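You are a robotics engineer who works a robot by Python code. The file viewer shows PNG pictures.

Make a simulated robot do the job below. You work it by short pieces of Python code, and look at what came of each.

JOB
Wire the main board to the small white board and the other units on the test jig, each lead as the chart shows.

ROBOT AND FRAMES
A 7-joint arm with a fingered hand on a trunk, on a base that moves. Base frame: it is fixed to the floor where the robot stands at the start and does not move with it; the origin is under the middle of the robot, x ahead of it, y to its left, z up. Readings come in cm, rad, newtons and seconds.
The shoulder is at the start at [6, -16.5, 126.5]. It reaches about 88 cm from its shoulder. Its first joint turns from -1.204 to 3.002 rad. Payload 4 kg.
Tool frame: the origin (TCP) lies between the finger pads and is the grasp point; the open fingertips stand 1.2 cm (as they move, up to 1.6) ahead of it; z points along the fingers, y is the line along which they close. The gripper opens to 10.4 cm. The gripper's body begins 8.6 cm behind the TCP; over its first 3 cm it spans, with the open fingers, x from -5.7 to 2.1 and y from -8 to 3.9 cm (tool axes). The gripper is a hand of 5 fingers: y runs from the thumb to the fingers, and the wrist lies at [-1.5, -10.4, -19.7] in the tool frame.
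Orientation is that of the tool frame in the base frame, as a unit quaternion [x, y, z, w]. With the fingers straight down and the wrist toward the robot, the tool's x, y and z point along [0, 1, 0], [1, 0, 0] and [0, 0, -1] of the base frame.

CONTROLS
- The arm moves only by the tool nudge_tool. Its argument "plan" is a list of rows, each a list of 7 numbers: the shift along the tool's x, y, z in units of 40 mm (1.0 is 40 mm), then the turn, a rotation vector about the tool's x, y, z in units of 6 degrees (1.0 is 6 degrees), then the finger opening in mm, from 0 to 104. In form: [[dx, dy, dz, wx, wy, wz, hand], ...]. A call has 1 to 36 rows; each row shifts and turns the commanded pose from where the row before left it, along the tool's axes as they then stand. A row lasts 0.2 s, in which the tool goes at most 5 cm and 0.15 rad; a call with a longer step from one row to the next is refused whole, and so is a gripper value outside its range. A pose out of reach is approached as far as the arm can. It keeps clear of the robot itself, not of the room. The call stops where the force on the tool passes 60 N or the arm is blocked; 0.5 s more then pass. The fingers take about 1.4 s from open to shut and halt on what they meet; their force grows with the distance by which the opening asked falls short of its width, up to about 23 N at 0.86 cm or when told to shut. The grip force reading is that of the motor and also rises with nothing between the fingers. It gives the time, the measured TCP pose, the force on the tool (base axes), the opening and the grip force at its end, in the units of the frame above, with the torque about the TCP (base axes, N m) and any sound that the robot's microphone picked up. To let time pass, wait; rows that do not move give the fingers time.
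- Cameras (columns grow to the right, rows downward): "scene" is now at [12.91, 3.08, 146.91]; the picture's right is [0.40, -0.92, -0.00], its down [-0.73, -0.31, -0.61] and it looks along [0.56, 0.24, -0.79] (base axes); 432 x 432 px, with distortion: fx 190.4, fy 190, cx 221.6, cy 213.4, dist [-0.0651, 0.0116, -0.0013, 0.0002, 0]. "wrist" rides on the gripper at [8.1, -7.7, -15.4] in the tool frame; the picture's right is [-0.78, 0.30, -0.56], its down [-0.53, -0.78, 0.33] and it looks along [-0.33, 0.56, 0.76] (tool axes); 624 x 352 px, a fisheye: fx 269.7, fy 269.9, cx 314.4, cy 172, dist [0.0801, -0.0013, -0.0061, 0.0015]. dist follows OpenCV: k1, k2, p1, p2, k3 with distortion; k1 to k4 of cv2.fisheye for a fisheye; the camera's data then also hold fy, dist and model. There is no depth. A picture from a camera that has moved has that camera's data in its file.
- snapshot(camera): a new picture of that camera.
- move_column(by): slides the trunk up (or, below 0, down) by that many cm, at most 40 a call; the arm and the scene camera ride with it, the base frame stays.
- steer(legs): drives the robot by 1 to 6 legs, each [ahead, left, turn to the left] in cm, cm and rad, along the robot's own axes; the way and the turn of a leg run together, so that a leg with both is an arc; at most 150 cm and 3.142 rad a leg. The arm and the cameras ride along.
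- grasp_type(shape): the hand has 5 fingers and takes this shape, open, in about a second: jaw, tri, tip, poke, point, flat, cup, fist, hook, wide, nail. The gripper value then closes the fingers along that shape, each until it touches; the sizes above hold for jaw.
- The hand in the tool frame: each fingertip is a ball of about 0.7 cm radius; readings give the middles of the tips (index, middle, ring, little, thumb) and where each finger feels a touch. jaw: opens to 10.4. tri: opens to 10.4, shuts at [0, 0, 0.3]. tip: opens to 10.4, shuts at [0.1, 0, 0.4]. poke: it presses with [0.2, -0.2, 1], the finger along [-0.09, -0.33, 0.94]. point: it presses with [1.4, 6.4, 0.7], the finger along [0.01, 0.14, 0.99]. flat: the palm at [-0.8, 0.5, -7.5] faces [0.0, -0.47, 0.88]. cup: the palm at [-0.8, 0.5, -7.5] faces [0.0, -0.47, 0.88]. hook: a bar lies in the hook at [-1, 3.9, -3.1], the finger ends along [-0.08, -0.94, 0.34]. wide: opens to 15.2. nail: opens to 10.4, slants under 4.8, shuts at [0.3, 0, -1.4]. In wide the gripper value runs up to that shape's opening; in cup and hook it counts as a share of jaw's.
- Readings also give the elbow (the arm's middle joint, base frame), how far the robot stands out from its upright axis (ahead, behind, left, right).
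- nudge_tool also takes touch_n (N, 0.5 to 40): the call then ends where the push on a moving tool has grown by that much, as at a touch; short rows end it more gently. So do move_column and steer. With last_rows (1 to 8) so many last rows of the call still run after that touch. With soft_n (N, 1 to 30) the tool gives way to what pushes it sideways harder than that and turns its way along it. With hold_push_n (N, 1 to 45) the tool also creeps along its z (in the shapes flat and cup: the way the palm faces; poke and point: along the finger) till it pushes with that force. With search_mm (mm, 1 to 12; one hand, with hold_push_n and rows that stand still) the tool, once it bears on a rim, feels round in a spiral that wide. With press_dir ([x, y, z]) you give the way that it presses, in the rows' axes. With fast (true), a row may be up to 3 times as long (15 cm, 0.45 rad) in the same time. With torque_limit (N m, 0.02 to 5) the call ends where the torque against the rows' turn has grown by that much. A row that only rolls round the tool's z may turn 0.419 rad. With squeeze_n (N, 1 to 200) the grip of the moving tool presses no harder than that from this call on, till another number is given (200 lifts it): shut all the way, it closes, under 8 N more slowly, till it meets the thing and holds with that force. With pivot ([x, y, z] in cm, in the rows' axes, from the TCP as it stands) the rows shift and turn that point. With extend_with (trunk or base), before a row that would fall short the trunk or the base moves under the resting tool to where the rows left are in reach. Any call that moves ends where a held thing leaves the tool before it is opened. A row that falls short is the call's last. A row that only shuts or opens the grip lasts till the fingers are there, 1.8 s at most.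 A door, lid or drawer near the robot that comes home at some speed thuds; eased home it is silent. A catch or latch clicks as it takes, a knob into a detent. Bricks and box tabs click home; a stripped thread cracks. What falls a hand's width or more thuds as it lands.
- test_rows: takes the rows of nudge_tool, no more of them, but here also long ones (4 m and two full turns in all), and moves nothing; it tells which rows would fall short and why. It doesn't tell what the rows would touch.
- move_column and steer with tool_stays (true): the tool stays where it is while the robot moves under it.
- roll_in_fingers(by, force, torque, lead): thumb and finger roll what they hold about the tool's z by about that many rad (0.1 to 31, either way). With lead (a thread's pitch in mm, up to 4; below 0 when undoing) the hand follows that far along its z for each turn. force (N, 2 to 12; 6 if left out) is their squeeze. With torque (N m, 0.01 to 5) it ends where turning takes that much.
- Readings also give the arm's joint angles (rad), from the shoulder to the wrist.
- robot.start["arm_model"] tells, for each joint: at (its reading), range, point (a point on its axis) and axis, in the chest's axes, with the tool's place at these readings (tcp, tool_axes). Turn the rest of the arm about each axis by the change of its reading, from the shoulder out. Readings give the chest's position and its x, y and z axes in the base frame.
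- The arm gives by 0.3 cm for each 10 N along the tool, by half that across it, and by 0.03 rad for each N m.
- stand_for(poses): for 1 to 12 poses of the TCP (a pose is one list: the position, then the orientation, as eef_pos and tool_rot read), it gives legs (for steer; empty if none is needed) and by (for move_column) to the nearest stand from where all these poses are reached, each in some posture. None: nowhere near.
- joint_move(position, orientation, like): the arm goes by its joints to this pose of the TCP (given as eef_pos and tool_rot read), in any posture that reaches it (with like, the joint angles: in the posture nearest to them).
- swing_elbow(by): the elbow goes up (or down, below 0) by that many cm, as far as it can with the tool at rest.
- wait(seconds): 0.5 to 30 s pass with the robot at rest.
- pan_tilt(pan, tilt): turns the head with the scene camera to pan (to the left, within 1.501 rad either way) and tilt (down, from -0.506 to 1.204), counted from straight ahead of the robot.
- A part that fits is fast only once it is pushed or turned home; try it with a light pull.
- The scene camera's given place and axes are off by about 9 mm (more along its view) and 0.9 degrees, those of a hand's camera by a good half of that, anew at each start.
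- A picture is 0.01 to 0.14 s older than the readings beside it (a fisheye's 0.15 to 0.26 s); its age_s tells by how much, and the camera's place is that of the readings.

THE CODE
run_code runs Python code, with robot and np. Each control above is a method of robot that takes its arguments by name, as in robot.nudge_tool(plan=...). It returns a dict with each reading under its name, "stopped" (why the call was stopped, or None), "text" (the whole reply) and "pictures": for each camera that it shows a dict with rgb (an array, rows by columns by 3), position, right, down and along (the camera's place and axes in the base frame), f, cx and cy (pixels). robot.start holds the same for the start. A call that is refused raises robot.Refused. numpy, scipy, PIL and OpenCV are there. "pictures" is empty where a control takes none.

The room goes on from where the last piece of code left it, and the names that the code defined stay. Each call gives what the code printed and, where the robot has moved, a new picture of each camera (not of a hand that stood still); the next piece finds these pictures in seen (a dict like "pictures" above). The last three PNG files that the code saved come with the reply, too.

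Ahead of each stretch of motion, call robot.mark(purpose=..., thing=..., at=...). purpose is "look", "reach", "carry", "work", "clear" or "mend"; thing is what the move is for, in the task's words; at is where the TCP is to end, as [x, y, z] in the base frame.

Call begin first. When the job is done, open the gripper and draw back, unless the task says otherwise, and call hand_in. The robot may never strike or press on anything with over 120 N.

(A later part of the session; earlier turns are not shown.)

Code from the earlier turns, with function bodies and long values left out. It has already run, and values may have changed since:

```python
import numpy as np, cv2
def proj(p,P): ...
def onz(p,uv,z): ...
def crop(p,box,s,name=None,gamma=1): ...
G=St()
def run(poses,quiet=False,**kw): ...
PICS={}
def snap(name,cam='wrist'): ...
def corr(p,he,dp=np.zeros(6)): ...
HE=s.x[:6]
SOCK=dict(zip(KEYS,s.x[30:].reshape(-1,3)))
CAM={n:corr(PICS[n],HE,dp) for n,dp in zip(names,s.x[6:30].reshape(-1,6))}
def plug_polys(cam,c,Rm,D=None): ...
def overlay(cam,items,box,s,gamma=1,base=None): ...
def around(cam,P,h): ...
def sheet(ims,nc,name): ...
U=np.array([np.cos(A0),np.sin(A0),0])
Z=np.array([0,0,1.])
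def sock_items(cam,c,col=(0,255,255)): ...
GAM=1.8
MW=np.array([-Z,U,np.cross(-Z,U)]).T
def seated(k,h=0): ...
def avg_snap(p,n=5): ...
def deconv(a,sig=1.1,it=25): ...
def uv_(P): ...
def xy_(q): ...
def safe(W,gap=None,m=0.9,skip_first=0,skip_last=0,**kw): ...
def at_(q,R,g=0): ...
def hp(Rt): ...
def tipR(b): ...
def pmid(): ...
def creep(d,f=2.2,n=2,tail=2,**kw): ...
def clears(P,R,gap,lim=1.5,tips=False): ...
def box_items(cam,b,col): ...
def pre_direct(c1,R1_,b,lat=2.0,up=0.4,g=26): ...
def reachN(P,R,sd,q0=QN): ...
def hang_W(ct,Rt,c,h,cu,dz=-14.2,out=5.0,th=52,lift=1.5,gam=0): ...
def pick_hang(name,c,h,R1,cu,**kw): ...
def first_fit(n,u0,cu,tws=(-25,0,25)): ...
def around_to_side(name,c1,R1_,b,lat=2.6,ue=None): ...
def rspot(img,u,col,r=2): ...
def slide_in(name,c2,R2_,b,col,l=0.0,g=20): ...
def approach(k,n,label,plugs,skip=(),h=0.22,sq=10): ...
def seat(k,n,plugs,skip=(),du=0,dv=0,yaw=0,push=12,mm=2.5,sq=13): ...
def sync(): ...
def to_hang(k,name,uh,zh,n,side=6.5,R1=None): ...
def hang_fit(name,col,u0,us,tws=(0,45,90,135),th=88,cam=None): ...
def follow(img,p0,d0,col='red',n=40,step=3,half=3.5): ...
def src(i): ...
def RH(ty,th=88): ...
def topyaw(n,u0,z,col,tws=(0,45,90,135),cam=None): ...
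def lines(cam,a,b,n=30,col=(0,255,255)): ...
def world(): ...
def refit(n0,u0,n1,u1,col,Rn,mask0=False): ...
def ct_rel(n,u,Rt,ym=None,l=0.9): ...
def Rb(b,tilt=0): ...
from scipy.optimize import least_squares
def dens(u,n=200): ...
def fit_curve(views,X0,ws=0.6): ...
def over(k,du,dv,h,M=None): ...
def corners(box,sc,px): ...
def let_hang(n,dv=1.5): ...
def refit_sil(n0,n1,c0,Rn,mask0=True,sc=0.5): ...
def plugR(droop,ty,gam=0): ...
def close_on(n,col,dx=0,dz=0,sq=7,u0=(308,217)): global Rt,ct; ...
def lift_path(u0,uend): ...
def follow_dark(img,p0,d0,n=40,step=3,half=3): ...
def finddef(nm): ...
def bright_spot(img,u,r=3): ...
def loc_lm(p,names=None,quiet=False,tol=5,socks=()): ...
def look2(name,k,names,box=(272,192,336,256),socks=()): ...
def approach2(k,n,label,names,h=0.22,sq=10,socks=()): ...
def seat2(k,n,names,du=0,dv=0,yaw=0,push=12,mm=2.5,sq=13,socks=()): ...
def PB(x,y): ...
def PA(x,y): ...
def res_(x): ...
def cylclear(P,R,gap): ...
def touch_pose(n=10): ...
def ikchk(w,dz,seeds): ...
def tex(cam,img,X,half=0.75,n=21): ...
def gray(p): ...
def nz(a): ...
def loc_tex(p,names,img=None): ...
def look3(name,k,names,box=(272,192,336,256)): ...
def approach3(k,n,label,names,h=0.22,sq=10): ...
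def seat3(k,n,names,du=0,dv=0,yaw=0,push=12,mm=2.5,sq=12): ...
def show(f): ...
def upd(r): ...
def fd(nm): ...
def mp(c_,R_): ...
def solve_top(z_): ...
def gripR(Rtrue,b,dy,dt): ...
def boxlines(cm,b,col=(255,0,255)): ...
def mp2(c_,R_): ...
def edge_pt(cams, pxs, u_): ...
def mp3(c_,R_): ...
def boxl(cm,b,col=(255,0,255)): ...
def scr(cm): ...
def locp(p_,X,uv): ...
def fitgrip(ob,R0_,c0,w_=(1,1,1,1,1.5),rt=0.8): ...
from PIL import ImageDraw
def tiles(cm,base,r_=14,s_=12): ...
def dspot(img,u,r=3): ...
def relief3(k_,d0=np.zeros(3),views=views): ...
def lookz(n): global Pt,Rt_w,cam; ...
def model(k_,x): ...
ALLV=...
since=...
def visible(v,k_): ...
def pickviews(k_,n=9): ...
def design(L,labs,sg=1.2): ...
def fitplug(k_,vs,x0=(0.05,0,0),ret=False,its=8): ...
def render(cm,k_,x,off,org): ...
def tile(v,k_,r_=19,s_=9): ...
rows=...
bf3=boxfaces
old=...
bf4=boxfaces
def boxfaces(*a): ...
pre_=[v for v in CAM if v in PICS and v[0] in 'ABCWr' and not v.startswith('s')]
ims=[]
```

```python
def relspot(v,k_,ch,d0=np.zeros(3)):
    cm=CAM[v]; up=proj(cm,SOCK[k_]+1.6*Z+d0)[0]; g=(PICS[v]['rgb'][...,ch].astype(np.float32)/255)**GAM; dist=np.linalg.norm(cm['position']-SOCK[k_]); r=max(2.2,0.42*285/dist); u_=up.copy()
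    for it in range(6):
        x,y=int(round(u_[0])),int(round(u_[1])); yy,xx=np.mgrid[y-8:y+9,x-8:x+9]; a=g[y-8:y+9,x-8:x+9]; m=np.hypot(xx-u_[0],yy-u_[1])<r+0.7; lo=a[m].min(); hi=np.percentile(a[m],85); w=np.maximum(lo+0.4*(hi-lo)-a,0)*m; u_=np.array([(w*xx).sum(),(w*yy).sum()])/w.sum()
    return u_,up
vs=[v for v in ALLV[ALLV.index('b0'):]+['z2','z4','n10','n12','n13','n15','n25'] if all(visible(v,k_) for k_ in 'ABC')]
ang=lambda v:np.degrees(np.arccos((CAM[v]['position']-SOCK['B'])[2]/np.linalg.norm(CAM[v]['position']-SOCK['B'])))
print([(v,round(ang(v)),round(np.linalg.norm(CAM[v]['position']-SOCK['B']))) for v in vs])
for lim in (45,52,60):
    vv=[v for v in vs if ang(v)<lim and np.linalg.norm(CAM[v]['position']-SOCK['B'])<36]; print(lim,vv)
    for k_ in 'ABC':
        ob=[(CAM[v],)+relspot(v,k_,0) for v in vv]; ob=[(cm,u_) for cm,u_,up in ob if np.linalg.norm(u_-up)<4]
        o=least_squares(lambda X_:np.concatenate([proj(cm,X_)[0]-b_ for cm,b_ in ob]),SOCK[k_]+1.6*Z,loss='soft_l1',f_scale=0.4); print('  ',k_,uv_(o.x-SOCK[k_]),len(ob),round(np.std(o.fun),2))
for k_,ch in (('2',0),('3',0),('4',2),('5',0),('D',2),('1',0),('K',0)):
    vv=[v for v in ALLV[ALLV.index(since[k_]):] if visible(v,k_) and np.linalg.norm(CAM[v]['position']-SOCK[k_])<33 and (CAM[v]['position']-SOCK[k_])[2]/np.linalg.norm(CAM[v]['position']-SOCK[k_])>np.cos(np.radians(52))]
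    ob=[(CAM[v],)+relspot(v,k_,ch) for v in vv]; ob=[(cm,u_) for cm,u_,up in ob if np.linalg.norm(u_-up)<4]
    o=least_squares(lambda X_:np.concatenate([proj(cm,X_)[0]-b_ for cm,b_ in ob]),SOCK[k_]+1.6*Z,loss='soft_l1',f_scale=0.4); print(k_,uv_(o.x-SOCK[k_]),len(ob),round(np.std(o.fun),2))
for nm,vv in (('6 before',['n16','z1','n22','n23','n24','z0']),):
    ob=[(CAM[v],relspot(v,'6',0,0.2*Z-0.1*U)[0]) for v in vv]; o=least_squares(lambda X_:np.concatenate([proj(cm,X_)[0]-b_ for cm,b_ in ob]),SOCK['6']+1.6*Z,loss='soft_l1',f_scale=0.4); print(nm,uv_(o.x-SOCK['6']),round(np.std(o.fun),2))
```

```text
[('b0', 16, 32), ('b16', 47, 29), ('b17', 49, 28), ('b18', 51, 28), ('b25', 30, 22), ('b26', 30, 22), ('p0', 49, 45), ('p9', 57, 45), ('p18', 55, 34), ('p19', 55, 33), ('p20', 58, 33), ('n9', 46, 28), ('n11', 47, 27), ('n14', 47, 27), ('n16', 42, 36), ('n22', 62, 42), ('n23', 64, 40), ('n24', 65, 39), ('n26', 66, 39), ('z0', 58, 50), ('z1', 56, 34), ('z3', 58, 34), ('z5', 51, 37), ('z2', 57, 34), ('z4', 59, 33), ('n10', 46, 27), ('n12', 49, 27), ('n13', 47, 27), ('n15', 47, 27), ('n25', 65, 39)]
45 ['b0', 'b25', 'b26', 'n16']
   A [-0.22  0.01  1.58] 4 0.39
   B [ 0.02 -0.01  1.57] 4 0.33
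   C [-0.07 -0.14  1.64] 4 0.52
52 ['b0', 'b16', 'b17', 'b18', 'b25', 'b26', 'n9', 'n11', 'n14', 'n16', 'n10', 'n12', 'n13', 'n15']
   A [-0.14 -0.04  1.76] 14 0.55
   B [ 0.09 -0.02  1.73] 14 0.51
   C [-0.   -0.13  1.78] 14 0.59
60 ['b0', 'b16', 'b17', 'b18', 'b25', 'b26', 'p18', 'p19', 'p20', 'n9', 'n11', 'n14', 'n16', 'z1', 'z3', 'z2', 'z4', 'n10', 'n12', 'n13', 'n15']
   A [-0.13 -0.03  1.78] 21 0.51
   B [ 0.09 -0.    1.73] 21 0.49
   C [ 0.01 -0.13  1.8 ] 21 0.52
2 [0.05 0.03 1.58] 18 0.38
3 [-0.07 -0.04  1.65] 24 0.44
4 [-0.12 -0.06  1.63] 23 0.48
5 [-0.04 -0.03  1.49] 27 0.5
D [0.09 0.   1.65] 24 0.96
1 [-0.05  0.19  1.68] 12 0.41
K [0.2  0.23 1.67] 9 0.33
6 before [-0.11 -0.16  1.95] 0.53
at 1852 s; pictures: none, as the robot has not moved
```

```python
sync(); q=uv_(G.P)
W0=[(xy_([q[0]+0.8,q[1]-2.5,95]),G.R,40),(xy_([q[0]+4,-10,100]),G.R,60)]
ps=safe(W0,m=2,v=3,smooth=2)
if ps:
    robot.mark(purpose="clear",thing="test jig, all leads wired",at=W0[-1][0].tolist())
    r=run(ps,touch_n=6); sync(); r=upd(robot.wait(seconds=1.0))
    p=snap('tmp'); p=snap('z6'); dz6=deconv(avg_snap(p,10),it=8); cm=corr(p,HE); uv=proj(cm,np.array([SOCK[k_] for k_ in SOCK])); lo=np.maximum(uv.min(0)-25,0).astype(int); hi=np.minimum(uv.max(0)+25,[624,352]).astype(int)
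    crop(dz6,(lo[0],lo[1],hi[0],hi[1]),6,'a.png',gamma=0.8)
    sa=np.mean([robot.snapshot(camera='scene')['pictures']['scene']['rgb'] for i in range(6)],0); crop(deconv(sa,it=4),(140,150,400,340),6,'b.png',gamma=0.85)
```

```text
rows 9 clear [5.94, 8.06, 9, 9, 9, 9, 9, 9, 9] every row is in reach OK
t 1860.5 | eef_pos [97.06, -5.5, 100.07] | tool_rot [0.722, -0.691, -0.006, 0.03] | wrist_force [0.4, 0.2, -0.5] | wrist_torque [-0.02, 0.03, 0.02] | finger_gap 5.78 | grip_force 0.1 | joint angles [-0.757, 1.393, 0.244, 1.768, -1.051, 1.15, 1.372] | elbow [111.35, -30.95, 134.59]
   >> None ["joints allow a turn about the tool's z of: [2.094, -3.665]"]
   err [ 0.07 -0.05  0.07] [ 0.08 -0.08 -0.  ]
at 1861 s; pictures: scene, wrist, a.png, b.png
```

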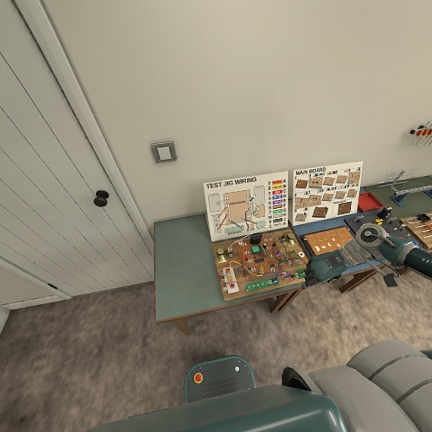

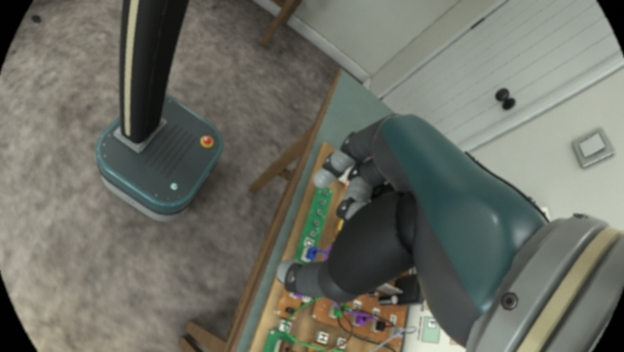

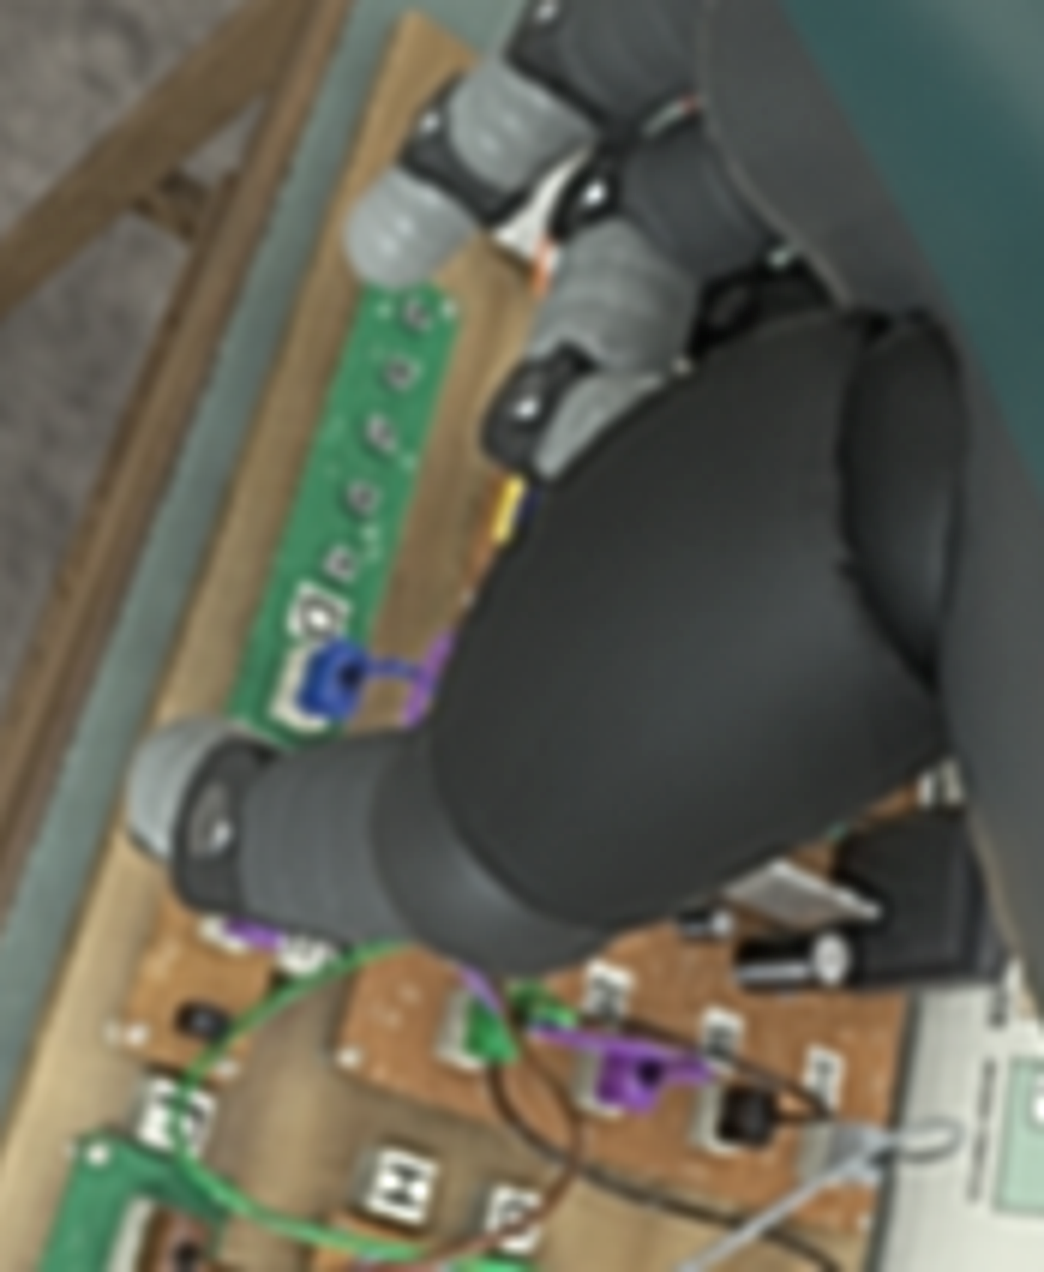

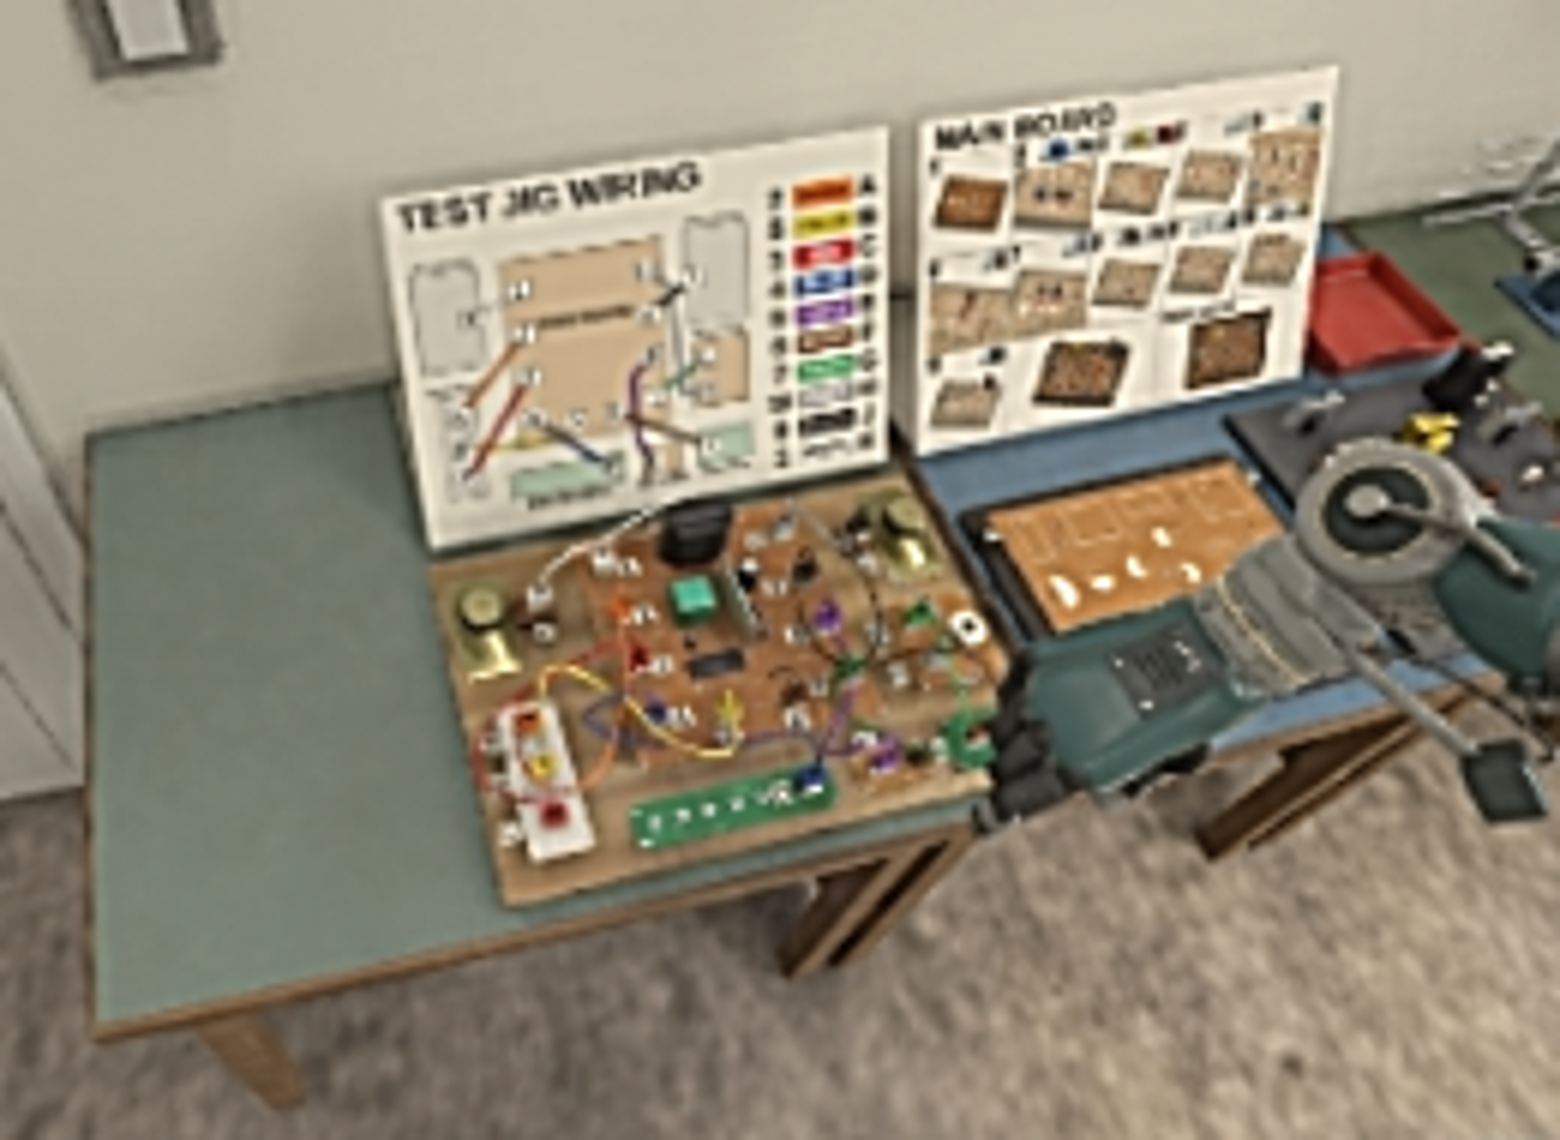

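```python
Xf=onz(cm,[(36.5,18.5)],0.5)[0]; print(Xf); ims=[crop(dz6,(16,0,58,42),8,gamma=0.7)]; got=[]
for n_,p_ in PICS.items():
    try:
        d_=Xf-np.array(p_['position']); 
        if d_@np.array(p_['along'])/np.linalg.norm(d_)<0.4: continue
        u_=proj(p_,Xf)[0]; h_,w_=p_['rgb'].shape[:2]
        if 15<u_[0]<w_-15 and 15<u_[1]<h_-15:
            got.append(n_)
            if len(ims)<8: ims.append(crop(p_,(int(u_[0])-21,int(u_[1])-21,int(u_[0])+21,int(u_[1])+21),8,gamma=0.7))
    except Exception as e: pass
print(got); sheet(ims,4,'a.png')
```

```text
[  37.49 -146.42    0.5 ]
['B1', 'B2', 'B3', 'B4', 'B5', 'C15', 'r1', 'tmp', 'o1', 'g1', 'z6']
at 1861 s; pictures: a.png
```

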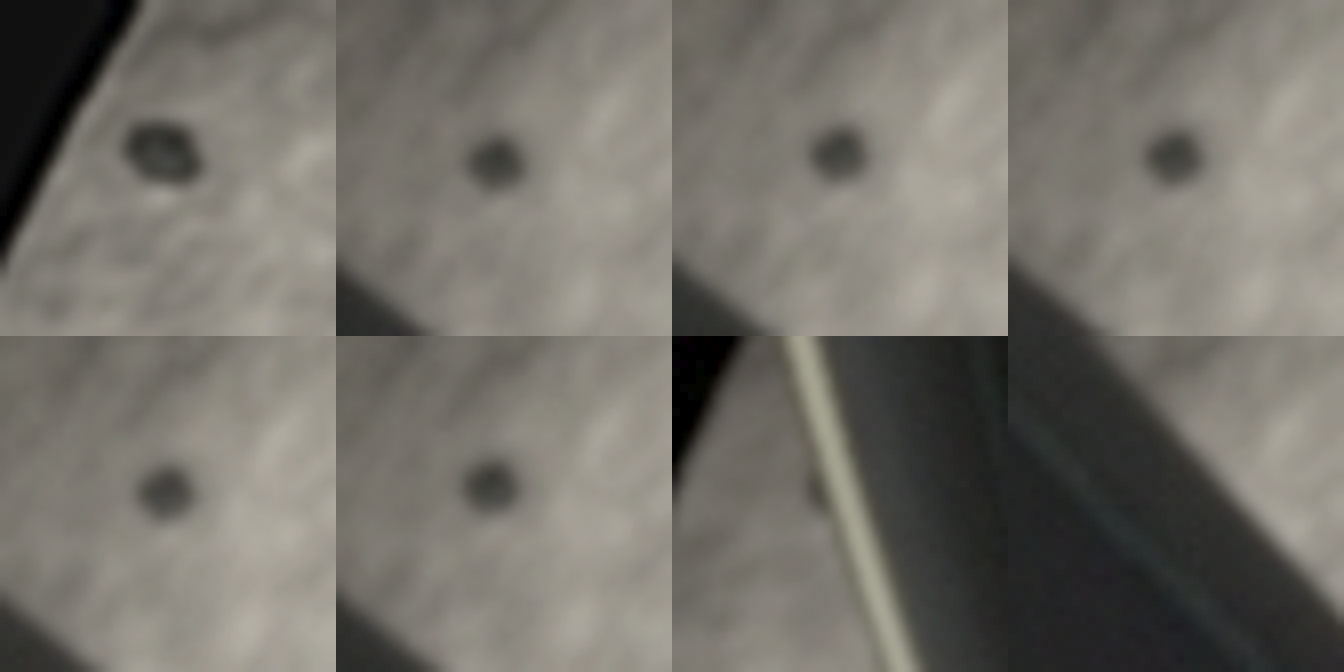

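Request:
hand_in()

```text
Handed in.
```

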